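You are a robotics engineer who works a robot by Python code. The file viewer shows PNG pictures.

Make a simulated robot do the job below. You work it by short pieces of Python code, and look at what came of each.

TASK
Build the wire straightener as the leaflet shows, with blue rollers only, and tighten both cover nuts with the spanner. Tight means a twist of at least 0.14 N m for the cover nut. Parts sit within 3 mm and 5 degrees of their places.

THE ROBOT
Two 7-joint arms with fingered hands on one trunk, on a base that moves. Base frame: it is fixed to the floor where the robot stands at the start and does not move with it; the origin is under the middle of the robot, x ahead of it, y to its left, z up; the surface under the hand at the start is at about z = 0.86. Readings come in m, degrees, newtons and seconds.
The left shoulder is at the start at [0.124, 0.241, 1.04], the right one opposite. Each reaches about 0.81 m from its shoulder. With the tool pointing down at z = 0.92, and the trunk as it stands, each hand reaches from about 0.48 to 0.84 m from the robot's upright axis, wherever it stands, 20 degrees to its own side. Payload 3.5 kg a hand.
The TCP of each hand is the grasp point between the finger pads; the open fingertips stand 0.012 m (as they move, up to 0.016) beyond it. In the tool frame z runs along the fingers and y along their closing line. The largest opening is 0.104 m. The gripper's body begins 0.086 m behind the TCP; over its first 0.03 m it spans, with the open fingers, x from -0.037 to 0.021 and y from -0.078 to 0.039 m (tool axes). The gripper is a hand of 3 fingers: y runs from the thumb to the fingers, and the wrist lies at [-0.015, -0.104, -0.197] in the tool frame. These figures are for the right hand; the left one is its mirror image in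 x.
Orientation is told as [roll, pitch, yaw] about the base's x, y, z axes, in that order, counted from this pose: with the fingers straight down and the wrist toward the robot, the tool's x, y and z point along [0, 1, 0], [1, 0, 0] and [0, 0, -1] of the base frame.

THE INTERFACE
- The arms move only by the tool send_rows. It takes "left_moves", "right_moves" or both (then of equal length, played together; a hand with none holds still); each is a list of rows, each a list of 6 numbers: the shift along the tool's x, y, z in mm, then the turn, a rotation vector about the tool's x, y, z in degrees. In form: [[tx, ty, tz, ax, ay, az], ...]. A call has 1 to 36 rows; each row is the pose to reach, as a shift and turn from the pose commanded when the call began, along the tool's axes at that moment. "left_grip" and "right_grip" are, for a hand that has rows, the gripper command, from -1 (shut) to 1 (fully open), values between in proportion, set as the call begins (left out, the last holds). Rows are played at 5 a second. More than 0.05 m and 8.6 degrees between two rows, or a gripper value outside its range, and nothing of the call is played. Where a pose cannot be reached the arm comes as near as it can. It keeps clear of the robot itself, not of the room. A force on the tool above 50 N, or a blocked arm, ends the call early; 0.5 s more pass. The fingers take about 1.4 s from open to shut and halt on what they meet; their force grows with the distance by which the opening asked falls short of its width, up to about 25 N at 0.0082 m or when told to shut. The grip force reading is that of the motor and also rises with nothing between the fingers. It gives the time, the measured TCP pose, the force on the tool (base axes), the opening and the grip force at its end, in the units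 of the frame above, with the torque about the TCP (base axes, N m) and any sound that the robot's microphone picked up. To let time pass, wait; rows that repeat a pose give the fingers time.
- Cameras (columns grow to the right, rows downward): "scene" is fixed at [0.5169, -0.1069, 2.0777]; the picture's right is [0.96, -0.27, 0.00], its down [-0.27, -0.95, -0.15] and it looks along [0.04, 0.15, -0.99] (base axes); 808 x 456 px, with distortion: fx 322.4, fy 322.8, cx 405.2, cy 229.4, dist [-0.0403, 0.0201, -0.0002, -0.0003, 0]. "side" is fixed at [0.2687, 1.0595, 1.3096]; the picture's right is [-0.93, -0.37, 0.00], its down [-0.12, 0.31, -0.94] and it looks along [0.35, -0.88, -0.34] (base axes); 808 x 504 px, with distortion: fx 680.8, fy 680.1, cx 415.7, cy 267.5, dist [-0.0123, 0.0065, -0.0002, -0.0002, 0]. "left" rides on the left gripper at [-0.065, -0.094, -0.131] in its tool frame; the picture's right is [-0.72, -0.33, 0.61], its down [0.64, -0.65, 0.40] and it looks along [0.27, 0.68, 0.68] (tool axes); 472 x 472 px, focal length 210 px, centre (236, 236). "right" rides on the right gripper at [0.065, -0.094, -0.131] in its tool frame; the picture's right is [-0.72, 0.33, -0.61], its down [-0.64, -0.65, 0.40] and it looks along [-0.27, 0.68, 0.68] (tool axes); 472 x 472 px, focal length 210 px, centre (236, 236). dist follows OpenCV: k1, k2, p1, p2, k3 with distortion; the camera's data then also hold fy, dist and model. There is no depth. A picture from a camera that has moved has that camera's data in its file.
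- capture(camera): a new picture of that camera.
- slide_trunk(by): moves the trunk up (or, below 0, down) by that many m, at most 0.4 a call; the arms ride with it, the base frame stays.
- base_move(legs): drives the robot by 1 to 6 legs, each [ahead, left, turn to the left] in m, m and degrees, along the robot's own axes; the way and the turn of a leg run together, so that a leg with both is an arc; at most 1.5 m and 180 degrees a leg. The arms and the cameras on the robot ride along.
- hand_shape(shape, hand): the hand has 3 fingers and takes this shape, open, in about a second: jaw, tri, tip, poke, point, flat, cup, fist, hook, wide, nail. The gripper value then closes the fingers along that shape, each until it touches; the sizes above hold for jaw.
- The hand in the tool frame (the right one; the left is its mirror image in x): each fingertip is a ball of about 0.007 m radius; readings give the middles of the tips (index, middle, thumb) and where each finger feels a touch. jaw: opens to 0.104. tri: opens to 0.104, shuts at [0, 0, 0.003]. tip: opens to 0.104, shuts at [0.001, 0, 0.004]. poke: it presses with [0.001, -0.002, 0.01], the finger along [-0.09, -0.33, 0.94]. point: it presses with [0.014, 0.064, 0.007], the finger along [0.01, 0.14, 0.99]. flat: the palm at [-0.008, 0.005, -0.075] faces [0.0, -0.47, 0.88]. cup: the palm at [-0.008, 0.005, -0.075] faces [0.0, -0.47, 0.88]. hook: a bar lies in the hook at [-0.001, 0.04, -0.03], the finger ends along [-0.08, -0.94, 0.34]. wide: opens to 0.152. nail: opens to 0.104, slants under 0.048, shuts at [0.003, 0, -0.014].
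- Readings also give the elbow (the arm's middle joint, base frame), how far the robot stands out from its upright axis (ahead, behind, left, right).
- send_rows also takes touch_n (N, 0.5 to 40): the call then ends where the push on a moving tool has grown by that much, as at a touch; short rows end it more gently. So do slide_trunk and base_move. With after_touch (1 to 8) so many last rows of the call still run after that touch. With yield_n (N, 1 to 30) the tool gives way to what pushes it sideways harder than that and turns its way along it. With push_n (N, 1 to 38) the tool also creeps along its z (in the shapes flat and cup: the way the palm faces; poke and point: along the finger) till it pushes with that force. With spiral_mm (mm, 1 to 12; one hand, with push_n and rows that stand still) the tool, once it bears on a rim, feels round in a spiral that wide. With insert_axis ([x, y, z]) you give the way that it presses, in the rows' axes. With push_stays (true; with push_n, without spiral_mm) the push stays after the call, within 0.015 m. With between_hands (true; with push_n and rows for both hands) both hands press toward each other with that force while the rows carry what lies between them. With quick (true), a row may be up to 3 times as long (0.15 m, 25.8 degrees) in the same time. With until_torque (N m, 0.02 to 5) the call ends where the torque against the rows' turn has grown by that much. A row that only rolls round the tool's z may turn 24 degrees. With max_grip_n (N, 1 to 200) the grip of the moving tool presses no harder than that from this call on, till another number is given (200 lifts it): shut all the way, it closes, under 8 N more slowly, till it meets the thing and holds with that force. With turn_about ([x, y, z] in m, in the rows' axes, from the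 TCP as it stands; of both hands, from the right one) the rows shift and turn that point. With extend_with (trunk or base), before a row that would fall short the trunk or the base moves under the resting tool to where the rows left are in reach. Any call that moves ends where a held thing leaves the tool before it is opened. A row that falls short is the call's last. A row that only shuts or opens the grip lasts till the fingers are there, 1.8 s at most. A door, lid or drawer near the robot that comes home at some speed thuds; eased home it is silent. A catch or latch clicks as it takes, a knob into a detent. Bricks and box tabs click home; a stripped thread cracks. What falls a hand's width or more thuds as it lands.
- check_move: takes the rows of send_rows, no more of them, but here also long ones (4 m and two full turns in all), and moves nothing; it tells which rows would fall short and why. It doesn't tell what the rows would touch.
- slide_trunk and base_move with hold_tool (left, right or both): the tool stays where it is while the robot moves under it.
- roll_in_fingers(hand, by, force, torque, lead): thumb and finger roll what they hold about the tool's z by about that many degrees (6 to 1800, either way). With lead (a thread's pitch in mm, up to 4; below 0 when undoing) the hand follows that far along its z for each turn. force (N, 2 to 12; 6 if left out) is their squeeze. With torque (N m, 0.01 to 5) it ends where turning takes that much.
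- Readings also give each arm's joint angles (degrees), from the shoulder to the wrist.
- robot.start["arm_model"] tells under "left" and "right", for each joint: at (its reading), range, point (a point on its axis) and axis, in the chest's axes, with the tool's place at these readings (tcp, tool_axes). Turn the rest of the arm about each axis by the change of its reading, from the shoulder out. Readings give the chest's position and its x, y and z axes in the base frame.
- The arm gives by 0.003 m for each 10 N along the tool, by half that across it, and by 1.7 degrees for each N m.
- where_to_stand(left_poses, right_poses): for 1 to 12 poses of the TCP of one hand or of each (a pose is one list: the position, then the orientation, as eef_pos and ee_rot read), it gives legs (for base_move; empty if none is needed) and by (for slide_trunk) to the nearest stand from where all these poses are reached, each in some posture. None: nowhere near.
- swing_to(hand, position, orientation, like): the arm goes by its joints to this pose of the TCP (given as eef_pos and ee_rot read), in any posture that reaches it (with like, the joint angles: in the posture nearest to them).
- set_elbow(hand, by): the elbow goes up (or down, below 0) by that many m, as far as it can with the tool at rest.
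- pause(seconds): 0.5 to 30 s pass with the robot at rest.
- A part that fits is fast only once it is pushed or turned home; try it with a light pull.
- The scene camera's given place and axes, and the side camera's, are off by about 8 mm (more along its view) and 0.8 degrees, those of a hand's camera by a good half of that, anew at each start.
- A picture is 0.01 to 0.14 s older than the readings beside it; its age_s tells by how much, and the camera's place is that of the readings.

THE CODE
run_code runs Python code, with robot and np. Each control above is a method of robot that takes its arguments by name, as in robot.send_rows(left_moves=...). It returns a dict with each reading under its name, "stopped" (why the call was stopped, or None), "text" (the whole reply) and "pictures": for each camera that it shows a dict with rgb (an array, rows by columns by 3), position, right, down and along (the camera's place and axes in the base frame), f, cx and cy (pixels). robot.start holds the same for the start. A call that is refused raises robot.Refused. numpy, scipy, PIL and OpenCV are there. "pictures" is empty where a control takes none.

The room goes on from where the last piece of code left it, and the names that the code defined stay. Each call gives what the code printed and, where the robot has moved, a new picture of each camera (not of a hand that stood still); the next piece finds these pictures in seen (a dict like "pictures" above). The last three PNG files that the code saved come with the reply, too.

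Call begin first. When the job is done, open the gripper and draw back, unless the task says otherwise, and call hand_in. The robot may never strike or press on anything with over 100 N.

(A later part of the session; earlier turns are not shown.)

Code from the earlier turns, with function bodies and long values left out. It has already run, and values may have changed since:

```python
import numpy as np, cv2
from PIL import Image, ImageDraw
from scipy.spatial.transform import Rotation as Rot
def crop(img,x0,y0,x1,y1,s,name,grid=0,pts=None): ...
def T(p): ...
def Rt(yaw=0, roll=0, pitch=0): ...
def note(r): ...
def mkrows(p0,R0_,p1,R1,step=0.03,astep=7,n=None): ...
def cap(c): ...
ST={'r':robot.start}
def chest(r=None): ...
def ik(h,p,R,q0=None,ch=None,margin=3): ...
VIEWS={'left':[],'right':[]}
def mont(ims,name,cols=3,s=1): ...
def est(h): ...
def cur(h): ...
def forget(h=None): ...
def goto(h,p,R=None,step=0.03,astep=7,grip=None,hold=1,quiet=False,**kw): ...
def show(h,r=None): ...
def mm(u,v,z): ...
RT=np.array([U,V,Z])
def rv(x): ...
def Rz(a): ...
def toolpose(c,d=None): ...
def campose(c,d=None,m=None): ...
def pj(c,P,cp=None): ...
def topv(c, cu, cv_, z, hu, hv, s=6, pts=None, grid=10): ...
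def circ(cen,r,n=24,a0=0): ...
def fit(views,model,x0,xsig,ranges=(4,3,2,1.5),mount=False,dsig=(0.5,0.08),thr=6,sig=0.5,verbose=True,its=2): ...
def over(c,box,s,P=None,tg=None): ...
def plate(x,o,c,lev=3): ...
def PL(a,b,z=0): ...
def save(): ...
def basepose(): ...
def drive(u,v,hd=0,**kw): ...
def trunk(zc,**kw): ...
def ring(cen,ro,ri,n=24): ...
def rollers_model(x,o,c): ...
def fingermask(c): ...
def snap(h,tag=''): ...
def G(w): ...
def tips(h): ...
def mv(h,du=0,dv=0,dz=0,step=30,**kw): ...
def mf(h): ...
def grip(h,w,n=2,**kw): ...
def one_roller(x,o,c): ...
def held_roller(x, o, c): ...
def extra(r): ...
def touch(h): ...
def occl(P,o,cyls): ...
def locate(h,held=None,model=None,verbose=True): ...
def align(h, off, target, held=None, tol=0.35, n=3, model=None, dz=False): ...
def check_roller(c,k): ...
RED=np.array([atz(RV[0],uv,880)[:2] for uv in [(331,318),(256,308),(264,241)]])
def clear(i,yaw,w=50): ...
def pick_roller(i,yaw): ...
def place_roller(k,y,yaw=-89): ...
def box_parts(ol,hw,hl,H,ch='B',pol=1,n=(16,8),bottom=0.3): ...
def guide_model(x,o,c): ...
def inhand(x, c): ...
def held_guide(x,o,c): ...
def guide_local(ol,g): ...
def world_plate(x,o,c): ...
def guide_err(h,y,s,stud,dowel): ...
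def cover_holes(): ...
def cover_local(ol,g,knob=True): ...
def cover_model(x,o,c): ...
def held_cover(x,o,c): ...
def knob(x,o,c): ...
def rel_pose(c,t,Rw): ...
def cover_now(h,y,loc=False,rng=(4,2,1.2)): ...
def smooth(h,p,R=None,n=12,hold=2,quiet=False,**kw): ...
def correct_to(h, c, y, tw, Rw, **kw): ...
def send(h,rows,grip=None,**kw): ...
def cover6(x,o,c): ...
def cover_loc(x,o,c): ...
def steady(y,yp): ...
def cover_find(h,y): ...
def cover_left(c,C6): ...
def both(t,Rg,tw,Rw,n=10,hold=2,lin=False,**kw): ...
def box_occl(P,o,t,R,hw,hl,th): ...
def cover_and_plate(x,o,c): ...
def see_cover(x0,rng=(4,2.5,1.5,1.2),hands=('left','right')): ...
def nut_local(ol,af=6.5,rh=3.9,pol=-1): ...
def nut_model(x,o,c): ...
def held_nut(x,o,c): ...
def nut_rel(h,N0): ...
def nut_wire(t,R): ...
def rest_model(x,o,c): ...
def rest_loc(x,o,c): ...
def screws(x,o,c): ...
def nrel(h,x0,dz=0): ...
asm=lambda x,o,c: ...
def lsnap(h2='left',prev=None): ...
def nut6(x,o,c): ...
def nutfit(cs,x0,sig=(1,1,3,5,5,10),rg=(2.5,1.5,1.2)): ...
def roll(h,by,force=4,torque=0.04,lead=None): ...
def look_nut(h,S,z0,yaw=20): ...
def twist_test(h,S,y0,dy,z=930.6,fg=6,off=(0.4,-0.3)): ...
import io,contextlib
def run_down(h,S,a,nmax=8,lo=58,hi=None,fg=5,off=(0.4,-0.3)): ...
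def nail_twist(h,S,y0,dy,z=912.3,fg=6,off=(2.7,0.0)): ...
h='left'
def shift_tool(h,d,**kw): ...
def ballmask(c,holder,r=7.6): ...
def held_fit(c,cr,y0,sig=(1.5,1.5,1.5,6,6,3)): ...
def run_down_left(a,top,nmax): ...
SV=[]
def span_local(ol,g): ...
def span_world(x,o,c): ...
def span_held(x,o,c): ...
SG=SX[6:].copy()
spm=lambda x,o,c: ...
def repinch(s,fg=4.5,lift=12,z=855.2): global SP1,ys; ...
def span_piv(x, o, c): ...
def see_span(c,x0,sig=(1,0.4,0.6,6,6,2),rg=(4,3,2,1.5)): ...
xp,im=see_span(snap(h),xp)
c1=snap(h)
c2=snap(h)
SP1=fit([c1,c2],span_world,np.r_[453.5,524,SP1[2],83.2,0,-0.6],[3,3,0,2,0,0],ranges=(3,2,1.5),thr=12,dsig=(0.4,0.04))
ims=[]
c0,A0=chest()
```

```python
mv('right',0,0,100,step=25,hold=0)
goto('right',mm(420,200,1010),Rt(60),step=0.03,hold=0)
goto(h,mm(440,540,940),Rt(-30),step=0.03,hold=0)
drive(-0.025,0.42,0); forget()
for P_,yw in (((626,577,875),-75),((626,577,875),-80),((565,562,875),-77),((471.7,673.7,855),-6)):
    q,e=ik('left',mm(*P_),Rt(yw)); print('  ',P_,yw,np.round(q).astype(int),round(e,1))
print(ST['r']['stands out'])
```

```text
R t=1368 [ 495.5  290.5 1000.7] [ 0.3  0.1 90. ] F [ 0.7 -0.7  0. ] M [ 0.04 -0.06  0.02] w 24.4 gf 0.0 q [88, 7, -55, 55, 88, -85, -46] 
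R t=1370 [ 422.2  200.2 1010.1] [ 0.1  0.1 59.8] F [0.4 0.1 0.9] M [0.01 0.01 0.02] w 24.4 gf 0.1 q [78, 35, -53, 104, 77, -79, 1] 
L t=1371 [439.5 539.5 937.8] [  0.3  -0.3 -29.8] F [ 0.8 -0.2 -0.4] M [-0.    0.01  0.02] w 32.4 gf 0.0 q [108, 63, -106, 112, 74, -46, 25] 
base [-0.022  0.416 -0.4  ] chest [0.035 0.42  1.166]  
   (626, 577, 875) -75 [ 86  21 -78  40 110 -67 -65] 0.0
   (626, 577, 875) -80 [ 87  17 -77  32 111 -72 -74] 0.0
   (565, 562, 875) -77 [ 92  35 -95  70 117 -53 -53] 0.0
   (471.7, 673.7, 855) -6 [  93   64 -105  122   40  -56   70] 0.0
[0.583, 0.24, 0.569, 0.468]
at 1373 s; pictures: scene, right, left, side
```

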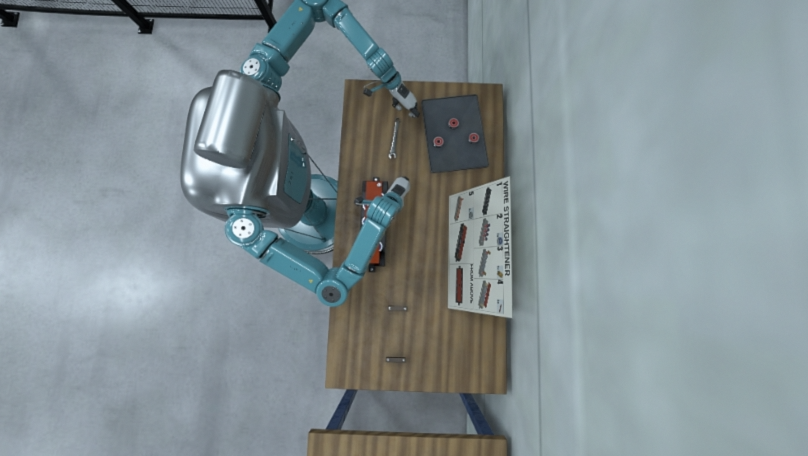

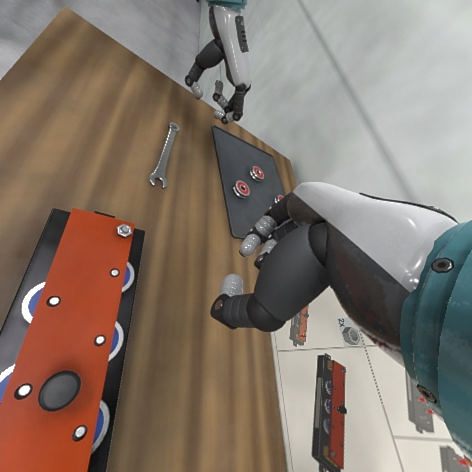

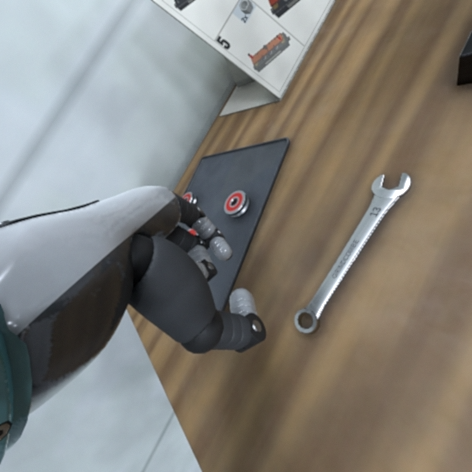

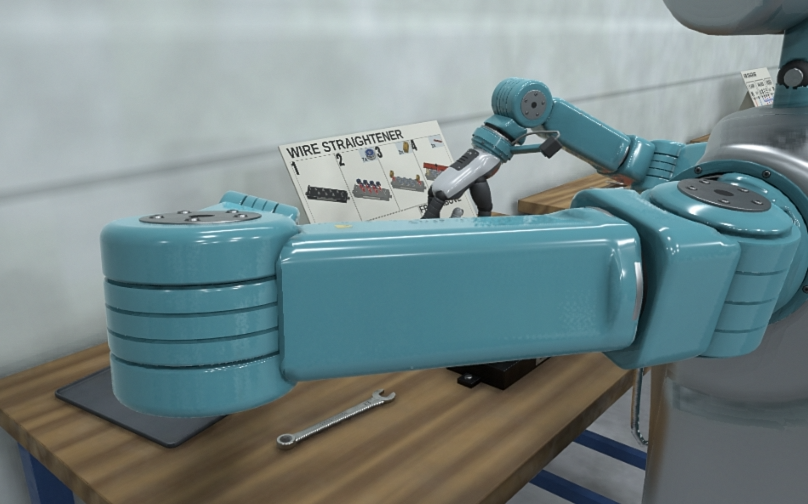

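```python
print(T(np.array(ST['r']['left_elbow'])))
note(robot.set_elbow(hand='left',by=-0.13)); forget(h); show(h); print(T(np.array(ST['r']['left_elbow'])))
spm=lambda x,o,c: span_world(SP1,o,c)
yawS=SP1[3]-90; PR=SP1[:3]+Rz(SP1[3])@[SG[6],0,0]; print(PR,yawS)
offS=np.array([-2.7,-1.2,0]); o=RT@Rt(yawS)@offS
goto(h,mm(PR[0]-o[0],PR[1]-o[1],900),Rt(yawS),step=0.03,hold=0,grip=G(34),quiet=True)
goto(h,mm(PR[0]-o[0],PR[1]-o[1],870),Rt(yawS),step=0.01,hold=2,touch_n=5)
c,e=align(h,offS,[PR[0],PR[1],870],model=spm,tol=0.5,n=2,dz=True)
mv(h,0,0,-14,step=3,hold=2,touch_n=4)
c,e=align(h,offS,[PR[0],PR[1],854],model=spm,tol=0.6,n=2)
print(tips(h),touch(h))
P,N,pol,ch,ok,w=span_world(SP1,campose(c)[0],c); Image.fromarray(over(c,(170,100,420,340),4,P[ok])).save('a.png')
```

```text
[0.2149 0.9162 1.1796]
L t=1375 [503.1 666.8 937.9] [  0.1  -0.2 -30. ] F [ 0.1 -0.8  0.1] M [-0.01 -0.01  0.03] w 32.4 gf 0.0 q [55, 55, -39, 112, 63, -73, 13] 
[0.2104 0.892  1.0493]
[471.7081 673.7492 862.7998] -6.413705988009383
L t=1377 [473.7 676.2 869.4] [-0.  -0.4 -6.5] F [-0.3 -0.8 -0.2] M [ 0.01 -0.01  0.01] w 33.8 gf 0.1 q [42, 56, -41, 122, 38, -74, 45] 
  locate n 100 med 0.26 d [-0.91  0.02  0.36 -0.1   0.02  0.12] sd [0.15 0.14 0.19]
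  err [-0.15 -0.01  0.03]
L t=1379 [473.5 676.7 855.8] [-0.  -0.4 -6.5] F [ 0.1  0.3 -0.4] M [-0.03 -0.01  0.01] w 33.8 gf 0.1 q [40, 56, -42, 121, 36, -72, 45] 
  locate n 93 med 0.30 d [-0.58 -0.7  -0.01 -0.12  0.03  0.15] sd [0.15 0.15 0.18]
  err [-0.09  0.07 -1.96]
[[-1.9, 24.0, -14.4], [9.5, -3.3, -48.3], [-1.5, -26.0, -15.2]] []
at 1379 s; pictures: scene, left, side, a.png
```

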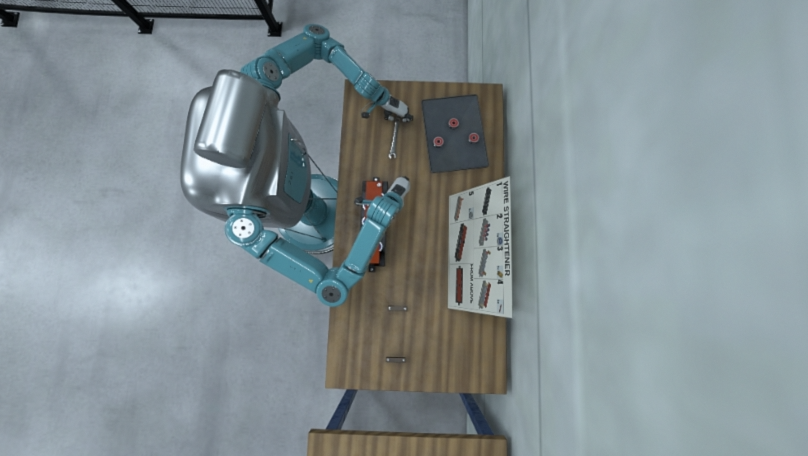

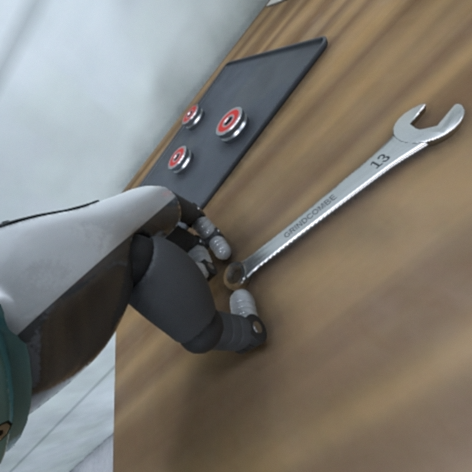

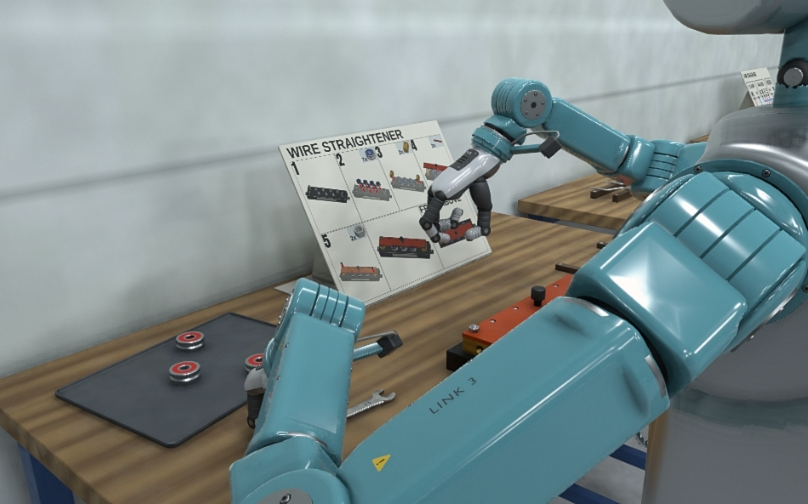

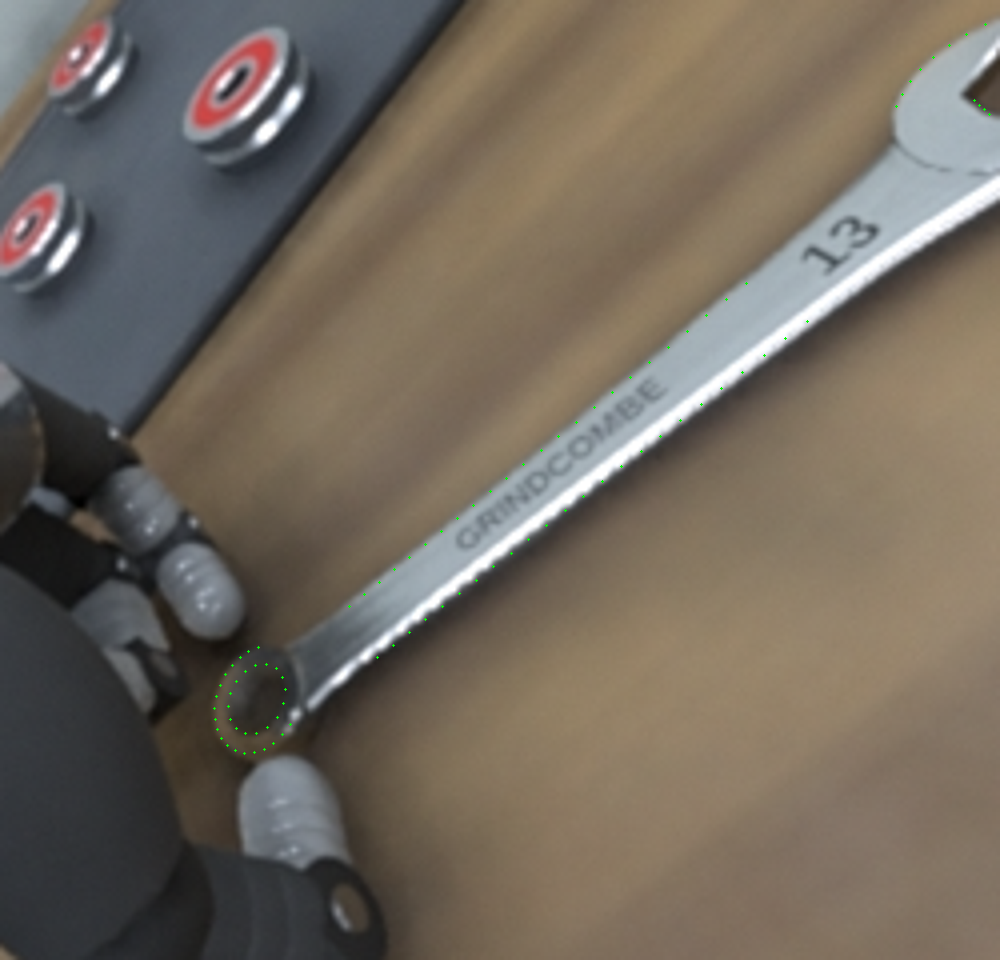

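```python
send(h,[[0]*6]*6,push_n=2); show(h); print(touch(h))
send(h,[[0]*6]*9,grip=-1,push_n=2,max_grip_n=5); show(h); print(tips(h),touch(h))
c1=snap(h)
mv(h,0,0,10,step=3,hold=3); print(tips(h),touch(h),mf(h))
c2=snap(h)
mv(h,0,0,13,step=3,hold=3); print(tips(h),touch(h),mf(h))
c3=snap(h)
note(robot.pause(seconds=2)); print(tips(h),touch(h),mf(h))
c4=snap(h)
mont([over(c,(190,210,310,320),4) for c in (c1,c2,c3,c4)],'a.png',4)
```

```text
L t=1380 [474.2 676.  852.8] [-0.1 -0.5 -6.5] F [ 0.2 -0.   2.8] M [-0.04 -0.03 -0.03] w 33.8 gf 0.1 q [40, 56, -42, 120, 36, -72, 45] 
['left_touch: [[-0.0053, 0.0204, -0.0067], -, [0.0001, -0.0258, -0.0063]]']
L t=1383 [473.5 676.  852.7] [-0.1 -0.5 -6.6] F [ 0.2 -0.   2.7] M [-0.05 -0.06 -0.03] w 14.2 gf 4.9 q [40, 56, -42, 120, 36, -72, 45] 
[[-2.3, 13.8, -13.1], [7.6, -1.8, -54.9], [-2.1, -16.0, -15.0]] ['left_touch: [[-0.0022, 0.0101, -0.0105], -, [-0.001, -0.0106, -0.0128]]']
L t=1384 [473.3 676.8 862.3] [ 0.  -0.3 -6.5] F [ 0.4 -0.1 -0.9] M [ 0.06 -0.    0.01] w 14.4 gf 5.3 q [41, 56, -41, 121, 37, -73, 45] 
[[-2.3, 13.8, -13.1], [8.4, -3.3, -56.9], [-2.1, -16.0, -15.0]] ['left_touch: [[-0.0011, 0.0096, -0.0119], -, [-0.0005, -0.0104, -0.0126]]'] [ 0.11 -0.16 -0.26]
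L t=1386 [474.5 676.1 875.3] [ 0.  -0.3 -6.5] F [ 0.2 -0.7  0.1] M [-0.01  0.02 -0.04] w 14.3 gf 4.9 q [43, 56, -41, 122, 39, -75, 45] 
[[-2.3, 13.8, -13.1], [8.4, -3.3, -56.9], [-2.1, -16.0, -15.0]] ['left_touch: [[-0.0015, 0.0094, -0.0129], -, [-0.0019, -0.0097, -0.0124]]'] [-0.74  0.42 -0.56]
[[-3.5, 12.6, -14.1], [8.0, -2.1, -57.0], [-2.0, -15.8, -13.6]] ['left_touch: [[-0.0021, 0.0071, -0.0116], -, [-0.002, -0.0106, -0.0136]]'] [ 0.15  0.11 -0.3 ]
at 1388 s; pictures: scene, left, side, a.png
```

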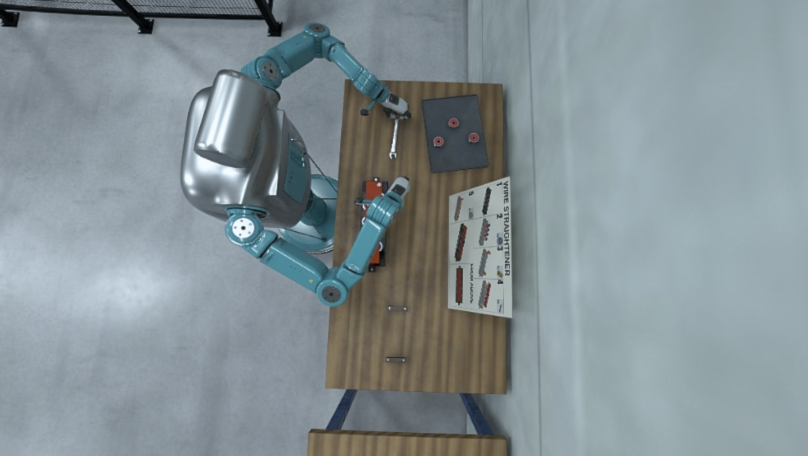

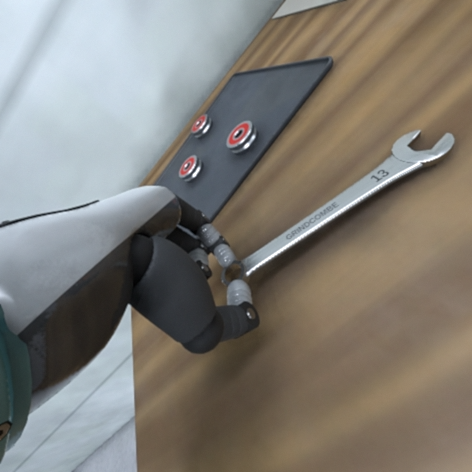

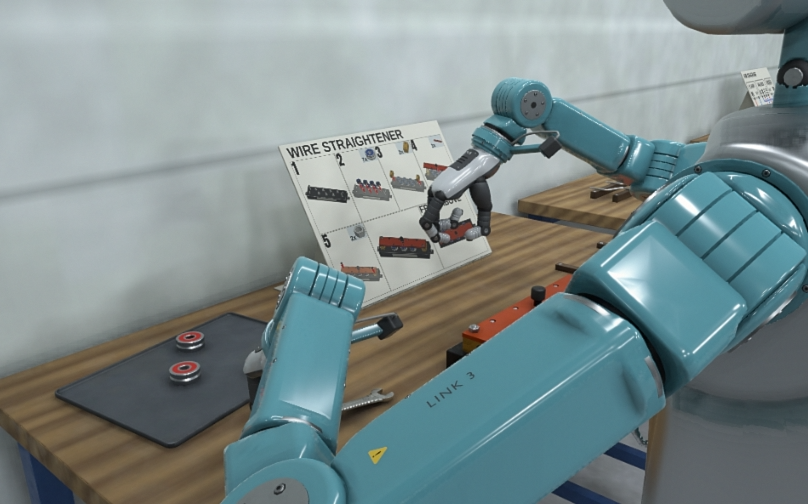

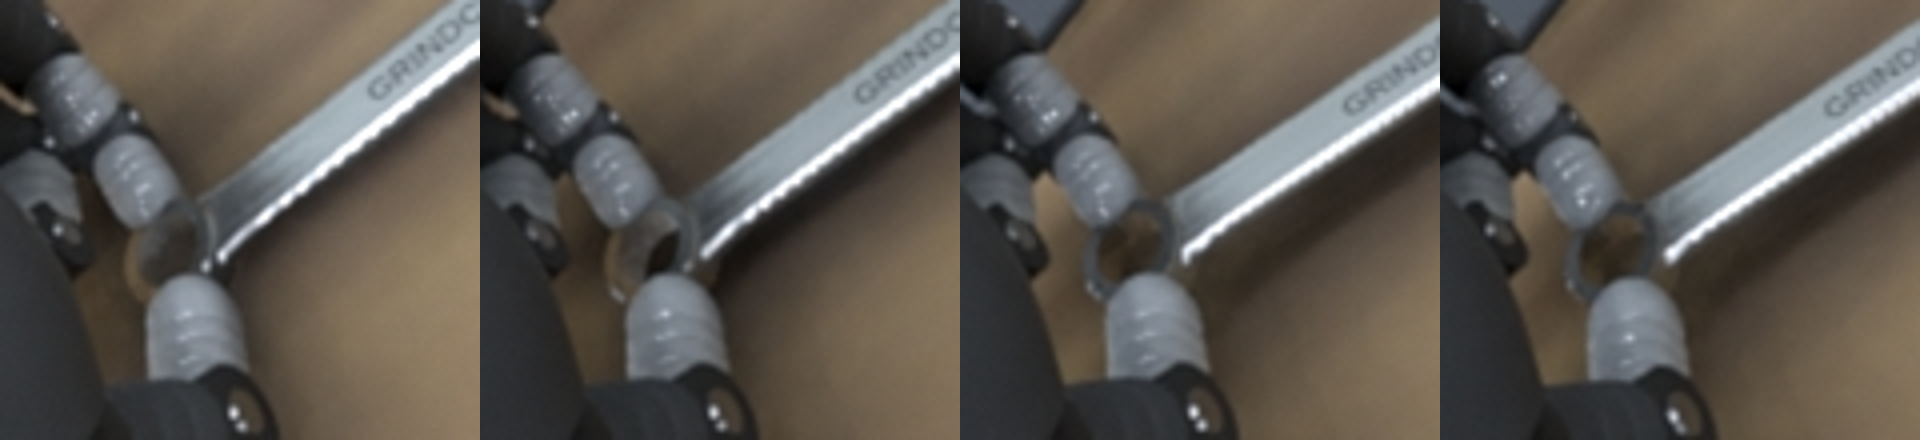

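```python
def swing_ring(h,H0,phi0,H1,phi1,z,n=24,Lh=150.2):
    p0,Rc=cur(h); rows=[]
    for f in list((1-np.cos(np.pi*np.arange(1,n+1)/n))/2)+[1,1]:
        ph=phi0+(phi1-phi0)*f; Hh=np.array(H0)+(np.array(H1)-H0)*f; ring=Hh+Lh*np.array([np.cos(np.radians(ph)),np.sin(np.radians(ph))])
        R1=Rt(ph-90); o=RT@R1@offS
        rows.append(mkrows(p0,Rc,mm(ring[0]-o[0],ring[1]-o[1],z),R1,n=1)[0])
    return rows
H1=np.array([627,577.5])-150.2*np.array([np.cos(np.radians(13)),np.sin(np.radians(13))])
H0=PR[:2]-150.2*np.array([np.cos(np.radians(SP1[3])),np.sin(np.radians(SP1[3]))])
rows=swing_ring(h,H0,SP1[3],H1,13,878)
print(robot.check_move(left_moves=[[float(a) for a in r] for r in rows])['text'][:400])
send(h,rows); show(h); print(tips(h),touch(h),mf(h))
c=snap(h)
Pc=circ([RED[0][0],RED[0][1],876],21,40)[0]
mont([over(c,(170,190,330,350),5),over(c,(170,190,330,350),5,Pc)],'a.png',2)
```

```text
every row is in reach
left fingertips at the last pose, as now bent (base frame): [[0.771, 0.347, 0.89], [0.783, 0.361, 0.933], [0.774, 0.376, 0.89]]
L t=1393 [630.7 578.7 876.6] [ -0.4   0.4 -76.8] F [-0.4 -0.5 -0.2] M [0.   0.   0.01] w 13.8 gf 5.4 q [80, 14, -47, 31, 82, -78, -69] 
[[-2.8, 13.0, -12.8], [8.0, -2.1, -57.0], [-1.6, -16.6, -14.8]] ['left_touch: [[-0.0015, 0.0074, -0.0127], -, [-0.0013, -0.0105, -0.0133]]'] [ 0.48 -0.22 -0.72]
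at 1393 s; pictures: scene, left, side, a.png
```

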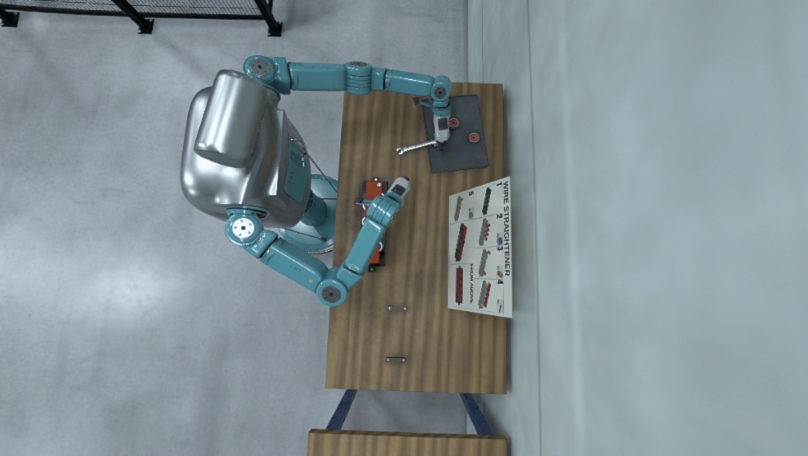

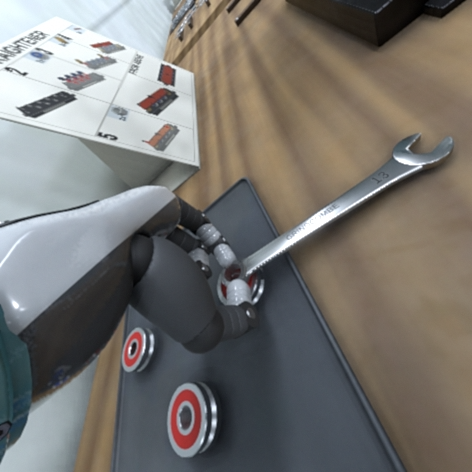

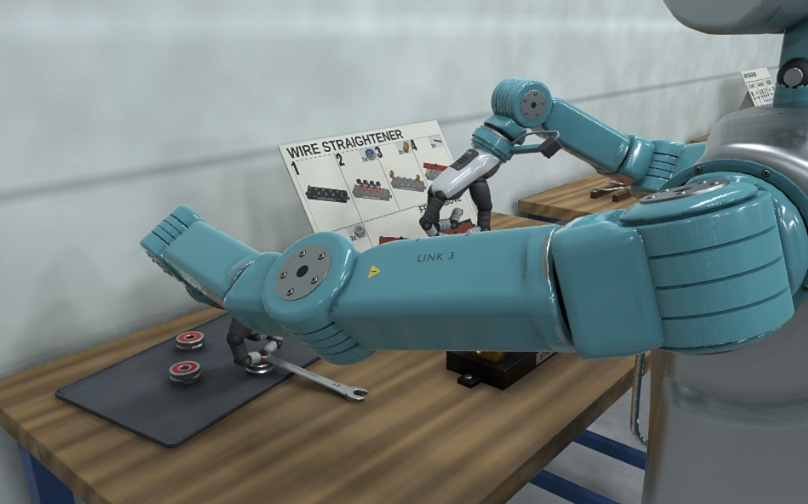

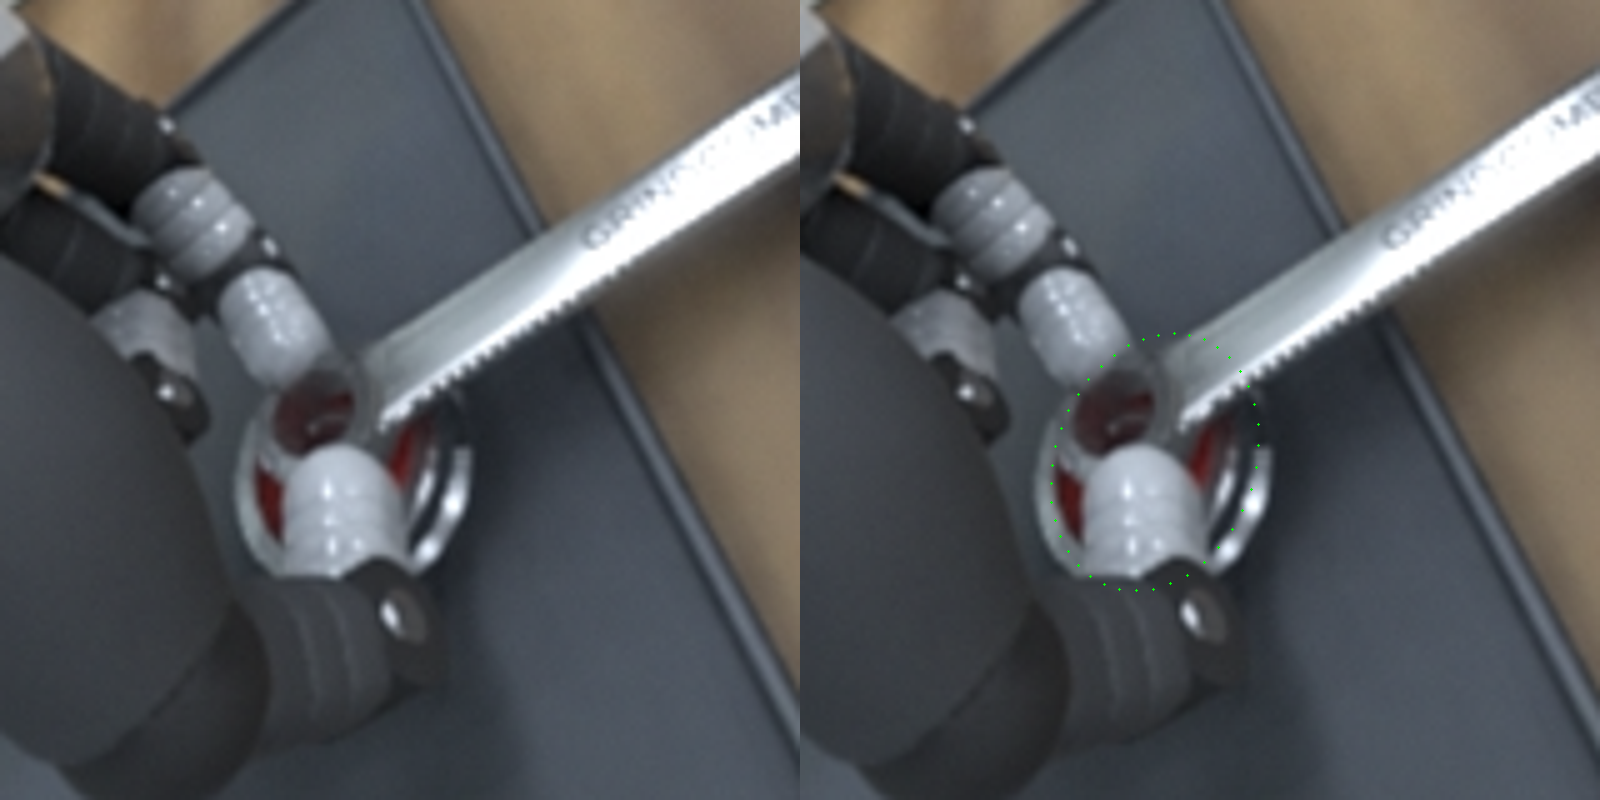

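```python
mv(h,2,0.5,-2.5,step=2,hold=3,quiet=True); print(np.round(T(est(h)[0])*1000,1),mf(h))
for i in range(7):
    mv(h,0,0,-1.1,step=2,hold=4,quiet=True); f=mf(h); print(i,np.round(T(est(h)[0])*1000,1),f,touch(h))
    if f[2]>0.3: break
c1=snap(h)
grip(h,22,n=3); grip(h,30,n=2)
mv(h,0,0,16,step=5,hold=1)
c2=snap(h)
mont([over(c,(170,190,330,350),5) for c in (c1,c2)],'a.png',2)
```

```text
[631.2 579.  875.1] [-0.09  0.05  0.69]
0 [632.2 579.1 874. ] [-1.1   0.42  2.6 ] ['left_touch: [[-0.0021, 0.008, -0.0119], -, [-0.0023, -0.0094, -0.0123]]']
L t=1397 [631.9 579.2 872.8] [ -0.5   0.4 -76.8] F [-0.5  0.   0.1] M [-0.   -0.03  0.02] w 22.1 gf 0.1 q [80, 12, -47, 28, 82, -77, -71] 
L t=1398 [631.9 579.2 872.7] [ -0.5   0.4 -76.8] F [ 0.2 -0.2  0. ] M [ 0.03 -0.01 -0.02] w 31.3 gf 0.0 q [80, 12, -47, 28, 82, -77, -71] 
L t=1399 [632.1 580.4 888.2] [ -0.4   0.4 -76.8] F [0. 0. 0.] M [ 0.01  0.03 -0.02] w 31.0 gf 0.0 q [81, 14, -47, 31, 82, -79, -69]
at 1399 s; pictures: scene, left, side, a.png
```

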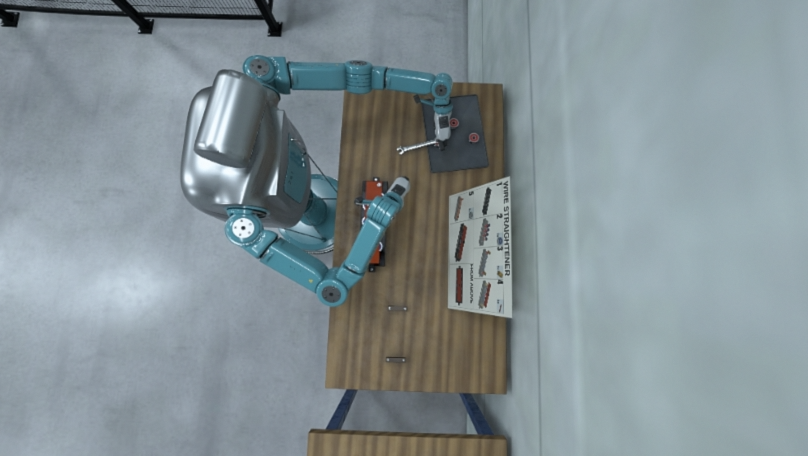

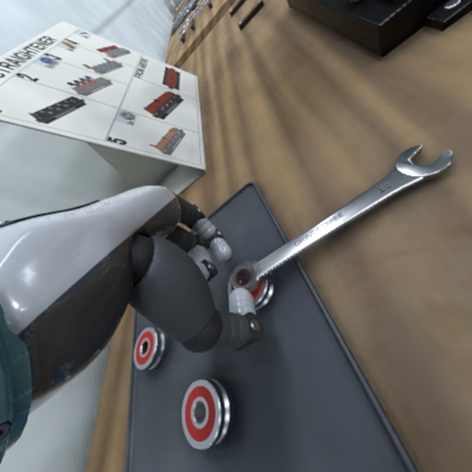

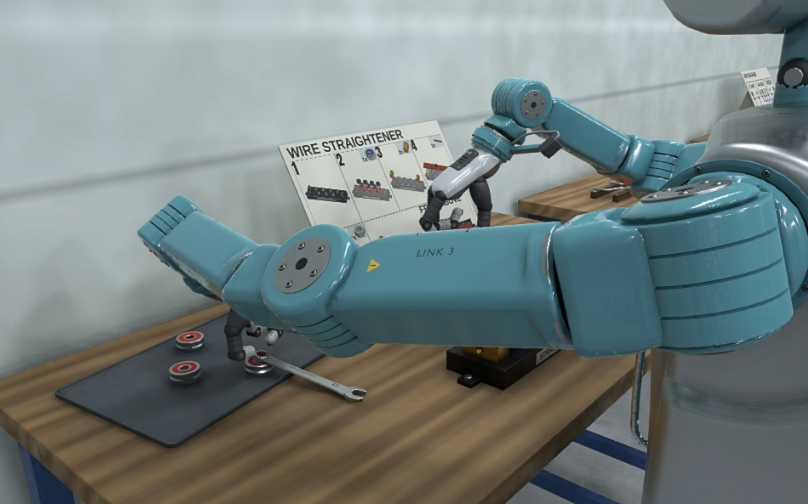

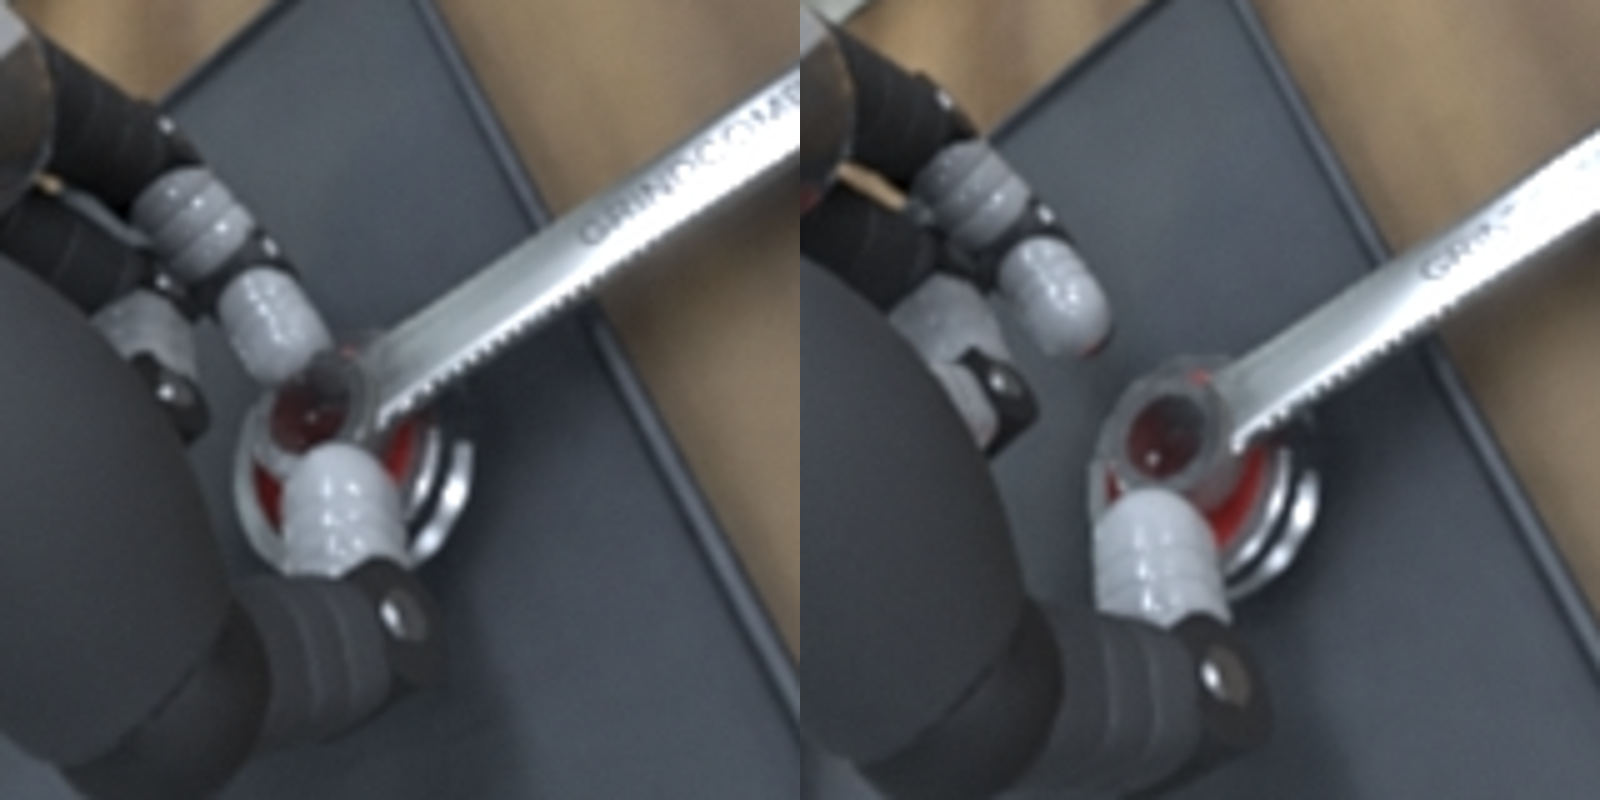

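```python
goto(h,mm(615,575,935),Rt(-72),step=0.02,hold=1,quiet=True)
note(robot.hand_shape(shape='jaw',hand=h)); grip(h,30,n=2); print(tips(h))
goto(h,mm(610,530,925),Rt(-72),step=0.02,hold=3,quiet=True); c1=snap(h)
goto(h,mm(590,620,925),Rt(-45),step=0.02,hold=3,quiet=True); c2=snap(h)
goto(h,mm(560,562,915),Rt(-77),step=0.02,hold=3); c3=snap(h)
x0=np.r_[483,544,864.3,13,0,-7.8]
for c in (c1,c2,c3): c['d']=np.zeros(6)
SP2=fit([c1,c2,c3],span_world,x0,[3,3,0.5,2,2,1],ranges=(5,3,2,1.5),thr=12,dsig=(0.5,0.05)); print([np.round(c['d'],2) for c in (c1,c2,c3)])
ims=[]
for c in (c1,c2,c3):
    P,N,pol,ch,ok,w=span_world(SP2,campose(c)[0],c); uv=pj(c,P); m=uv.mean(0); ims.append(over(c,(m[0]-110,m[1]-110,m[0]+110,m[1]+110),3,P[ok]))
mont(ims,'a.png',3)
```

```text
(off the aim by [-0.2  3.3 -3.7] mm 0.3 deg)
L t=1403 [615.  577.8 931.2] [ -0.3   0.  -71.9] F [ 0.6 -0.1 -0.6] M [ 0.   -0.01 -0.03] w 30.4 gf 0.0 q [77, 22, -46, 53, 81, -80, -50] 
[[-6.4, 21.7, 4.2], [11.1, 22.2, 3.9], [0.3, -23.1, 2.8]]
L t=1408 [561.1 559.7 917.2] [  0.1   0.3 -76.8] F [-0.5 -0.8  0.7] M [-0.    0.01  0.02] w 31.4 gf 0.0 q [71, 29, -49, 74, 83, -79, -43] 
fit n 228 med|r| 0.29 x [484.08 546.25 863.36  12.7    0.41  -8.59] sd [0.3  0.35 0.42 0.13 0.74 0.29]
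[array([ 0.42, -0.18,  1.09,  0.01, -0.01, -0.05]), array([-0.08,  0.13, -0.02, -0.01,  0.01,  0.03]), array([-0.37, -0.01, -0.13, -0.  ,  0.01,  0.02])]
at 1408 s; pictures: scene, left, side, a.png
```

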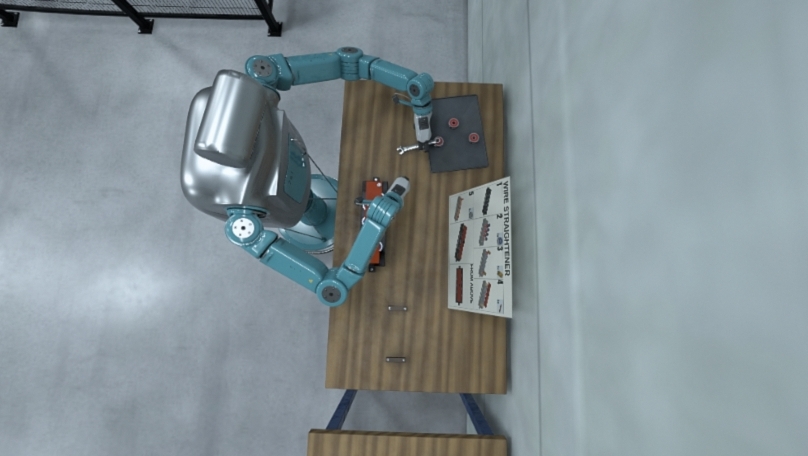

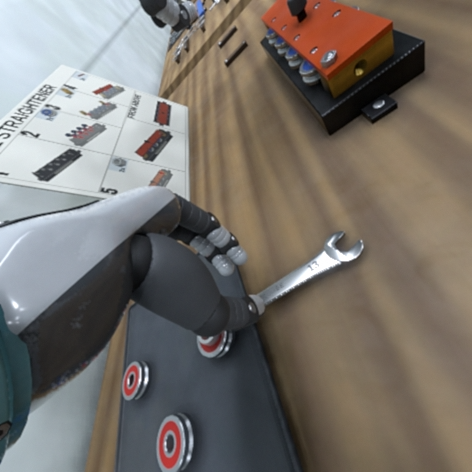

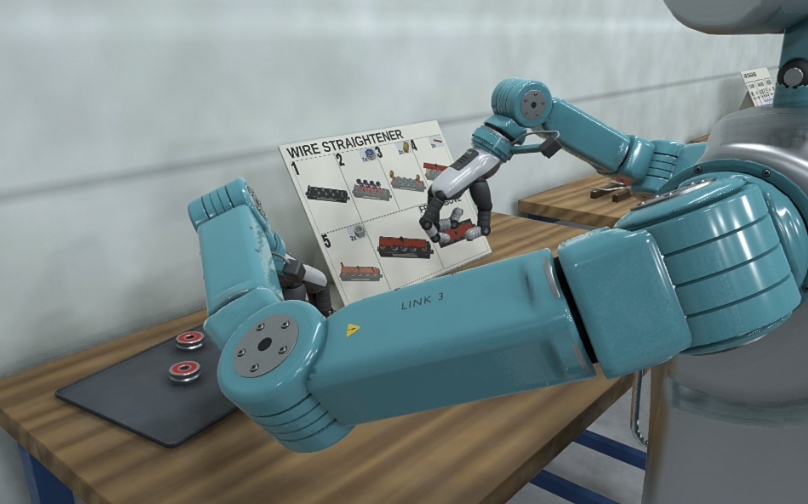

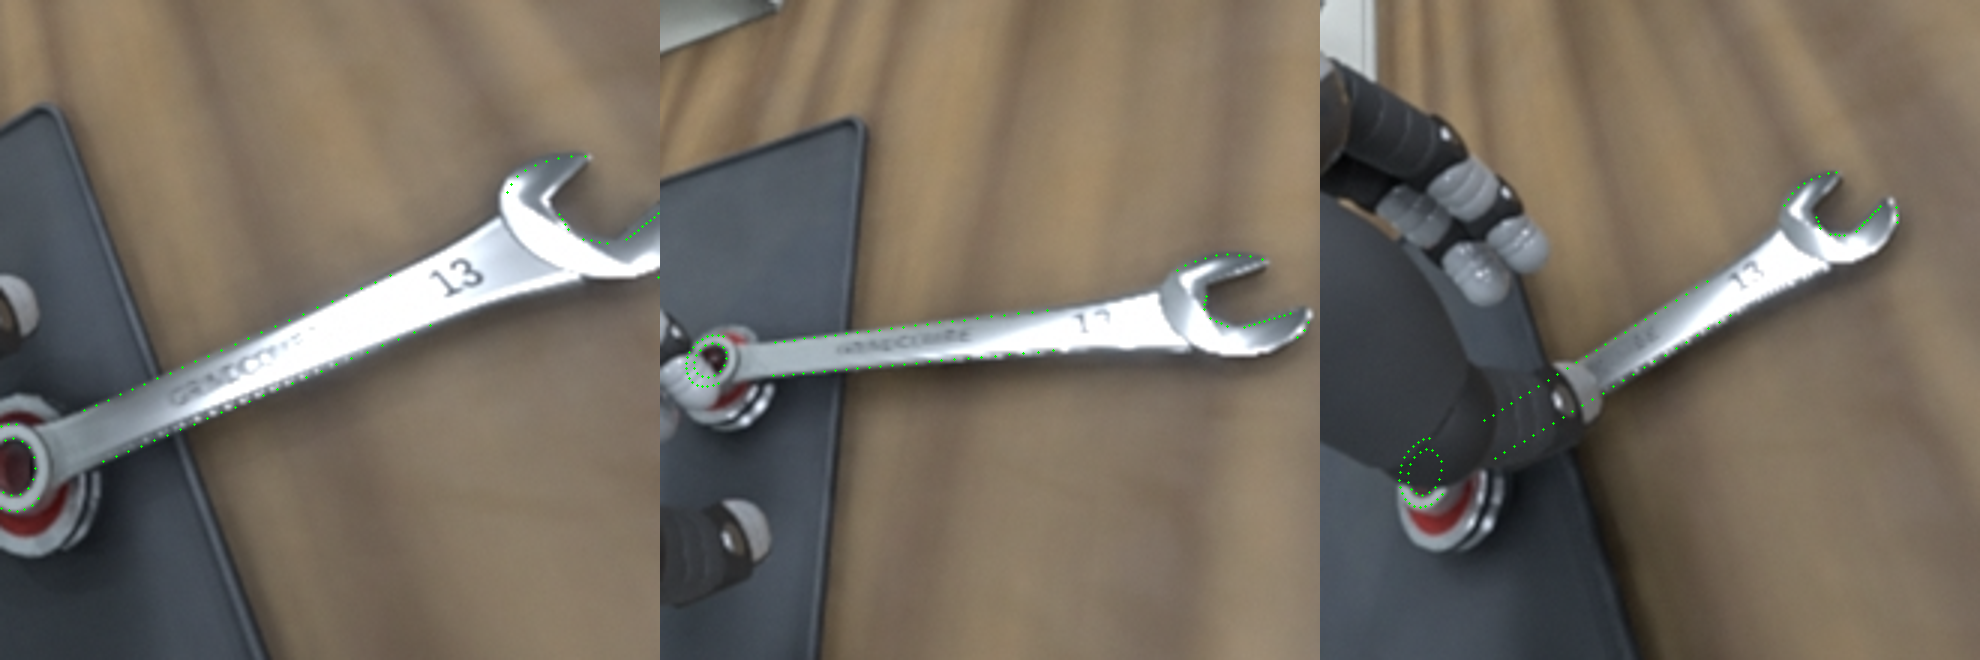

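```python
SP2b=SP2.copy(); SP2b[2]=864.2; SP2b[5]=-8.3; SP2b[4]=0
for c in (c1,c2,c3): c['d']=np.zeros(6)
SP2b=fit([c1,c2,c3],span_world,SP2b,[3,3,0,2,0,0],ranges=(3,2,1.5),thr=12,dsig=(0.5,0.05))
spm=lambda x,o,c: span_world(SP2b,o,c)
Rs=Rz(SP2b[3])@rv([0,SP2b[5],0]); Rtool=Rs@np.diag([1,-1,-1.]); Pp=SP2b[:3]+Rs@[74,0,0.4]; print(Pp)
offJ=np.array([0,-0.4,2.8])
Pt=Pp-Rtool@offJ
grip(h,26,n=1)
goto(h,mm(*(Pt-Rtool[:,2]*18)),RT.T@Rtool,step=0.012,hold=3)
c,e=align(h,offJ+[0,0,18],Pp,model=spm,tol=0.5,n=2,dz=True)
shift_tool(h,[0,0,15],step=3,hold=2,touch_n=4)
c,e=align(h,offJ,Pp,model=spm,tol=0.4,n=0)
mv(h,*e,step=2,hold=3)
c,e=align(h,offJ,Pp,model=spm,tol=0.5,n=1,dz=True); print(tips(h),touch(h), toolpose(c)[0])
P,N,pol,ch,ok,w=span_world(SP2b,campose(c)[0],c); Image.fromarray(over(c,(170,170,370,340),5,P[ok])).save('a.png')
```

```text
fit n 220 med|r| 0.27 x [484.04 546.6  864.2   12.55   0.    -8.3 ] sd [0.3  0.32 0.06]
[555.4536 562.5025 875.2782]
L t=1409 [560.6 559.6 916.8] [  0.1   0.3 -76.8] F [ 0.3 -0.5  0.4] M [ 0.   -0.01  0.02] w 25.1 gf 0.1 q [71, 29, -49, 74, 83, -79, -43] 
L t=1410 [553.5 558.3 898.6] [  8.2   0.1 -77.2] F [ 0.3  0.5 -0.6] M [ 0.01 -0.03 -0.03] w 24.2 gf 0.1 q [66, 33, -49, 85, 77, -72, -42] 
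  locate n 52 med 0.38 d [ 0.75  0.05 -0.29  0.01 -0.   -0.01] sd [0.23 0.15 0.28]
  err [-1.79  2.52 -2.23]
  locate n 48 med 0.26 d [ 0.26  0.11 -0.47  0.01 -0.   -0.02] sd [0.22 0.17 0.31]
  err [-0.25 -0.42 -0.15]
L t=1413 [554.1 563.6 880.2] [  8.1   0.1 -77.2] F [-0.2 -0.1  0.3] M [ 0.02 -0.    0.01] w 24.2 gf 0.0 q [64, 33, -50, 84, 77, -70, -44] 
  locate n 52 med 0.39 d [ 0.43 -0.03 -0.72 -0.    0.03  0.03] sd [0.22 0.16 0.26]
  err [ 0.09 -1.72 -1.87]
L t=1414 [552.6 561.4 879.2] [  8.2   0.1 -77.2] F [ 0.4  0.  -0.1] M [ 0.03 -0.01  0.  ] w 24.2 gf 0.0 q [64, 33, -50, 84, 77, -70, -43] 
  locate n 57 med 0.32 d [ 0.83  0.08 -0.21  0.    0.02  0.03] sd [0.22 0.13 0.22]
  err [ 0.95  0.69 -0.95]
  locate n 56 med 0.39 d [ 0.62 -0.17 -0.6   0.    0.02  0.03] sd [0.21 0.14 0.23]
  err [0.01 0.46 0.21]
[[-6.6, 19.9, 4.7], [11.1, 20.5, 4.4], [-0.8, -21.3, 2.6]] [] [555.1459 561.5616 877.8439]
at 1414 s; pictures: scene, left, side, a.png
```

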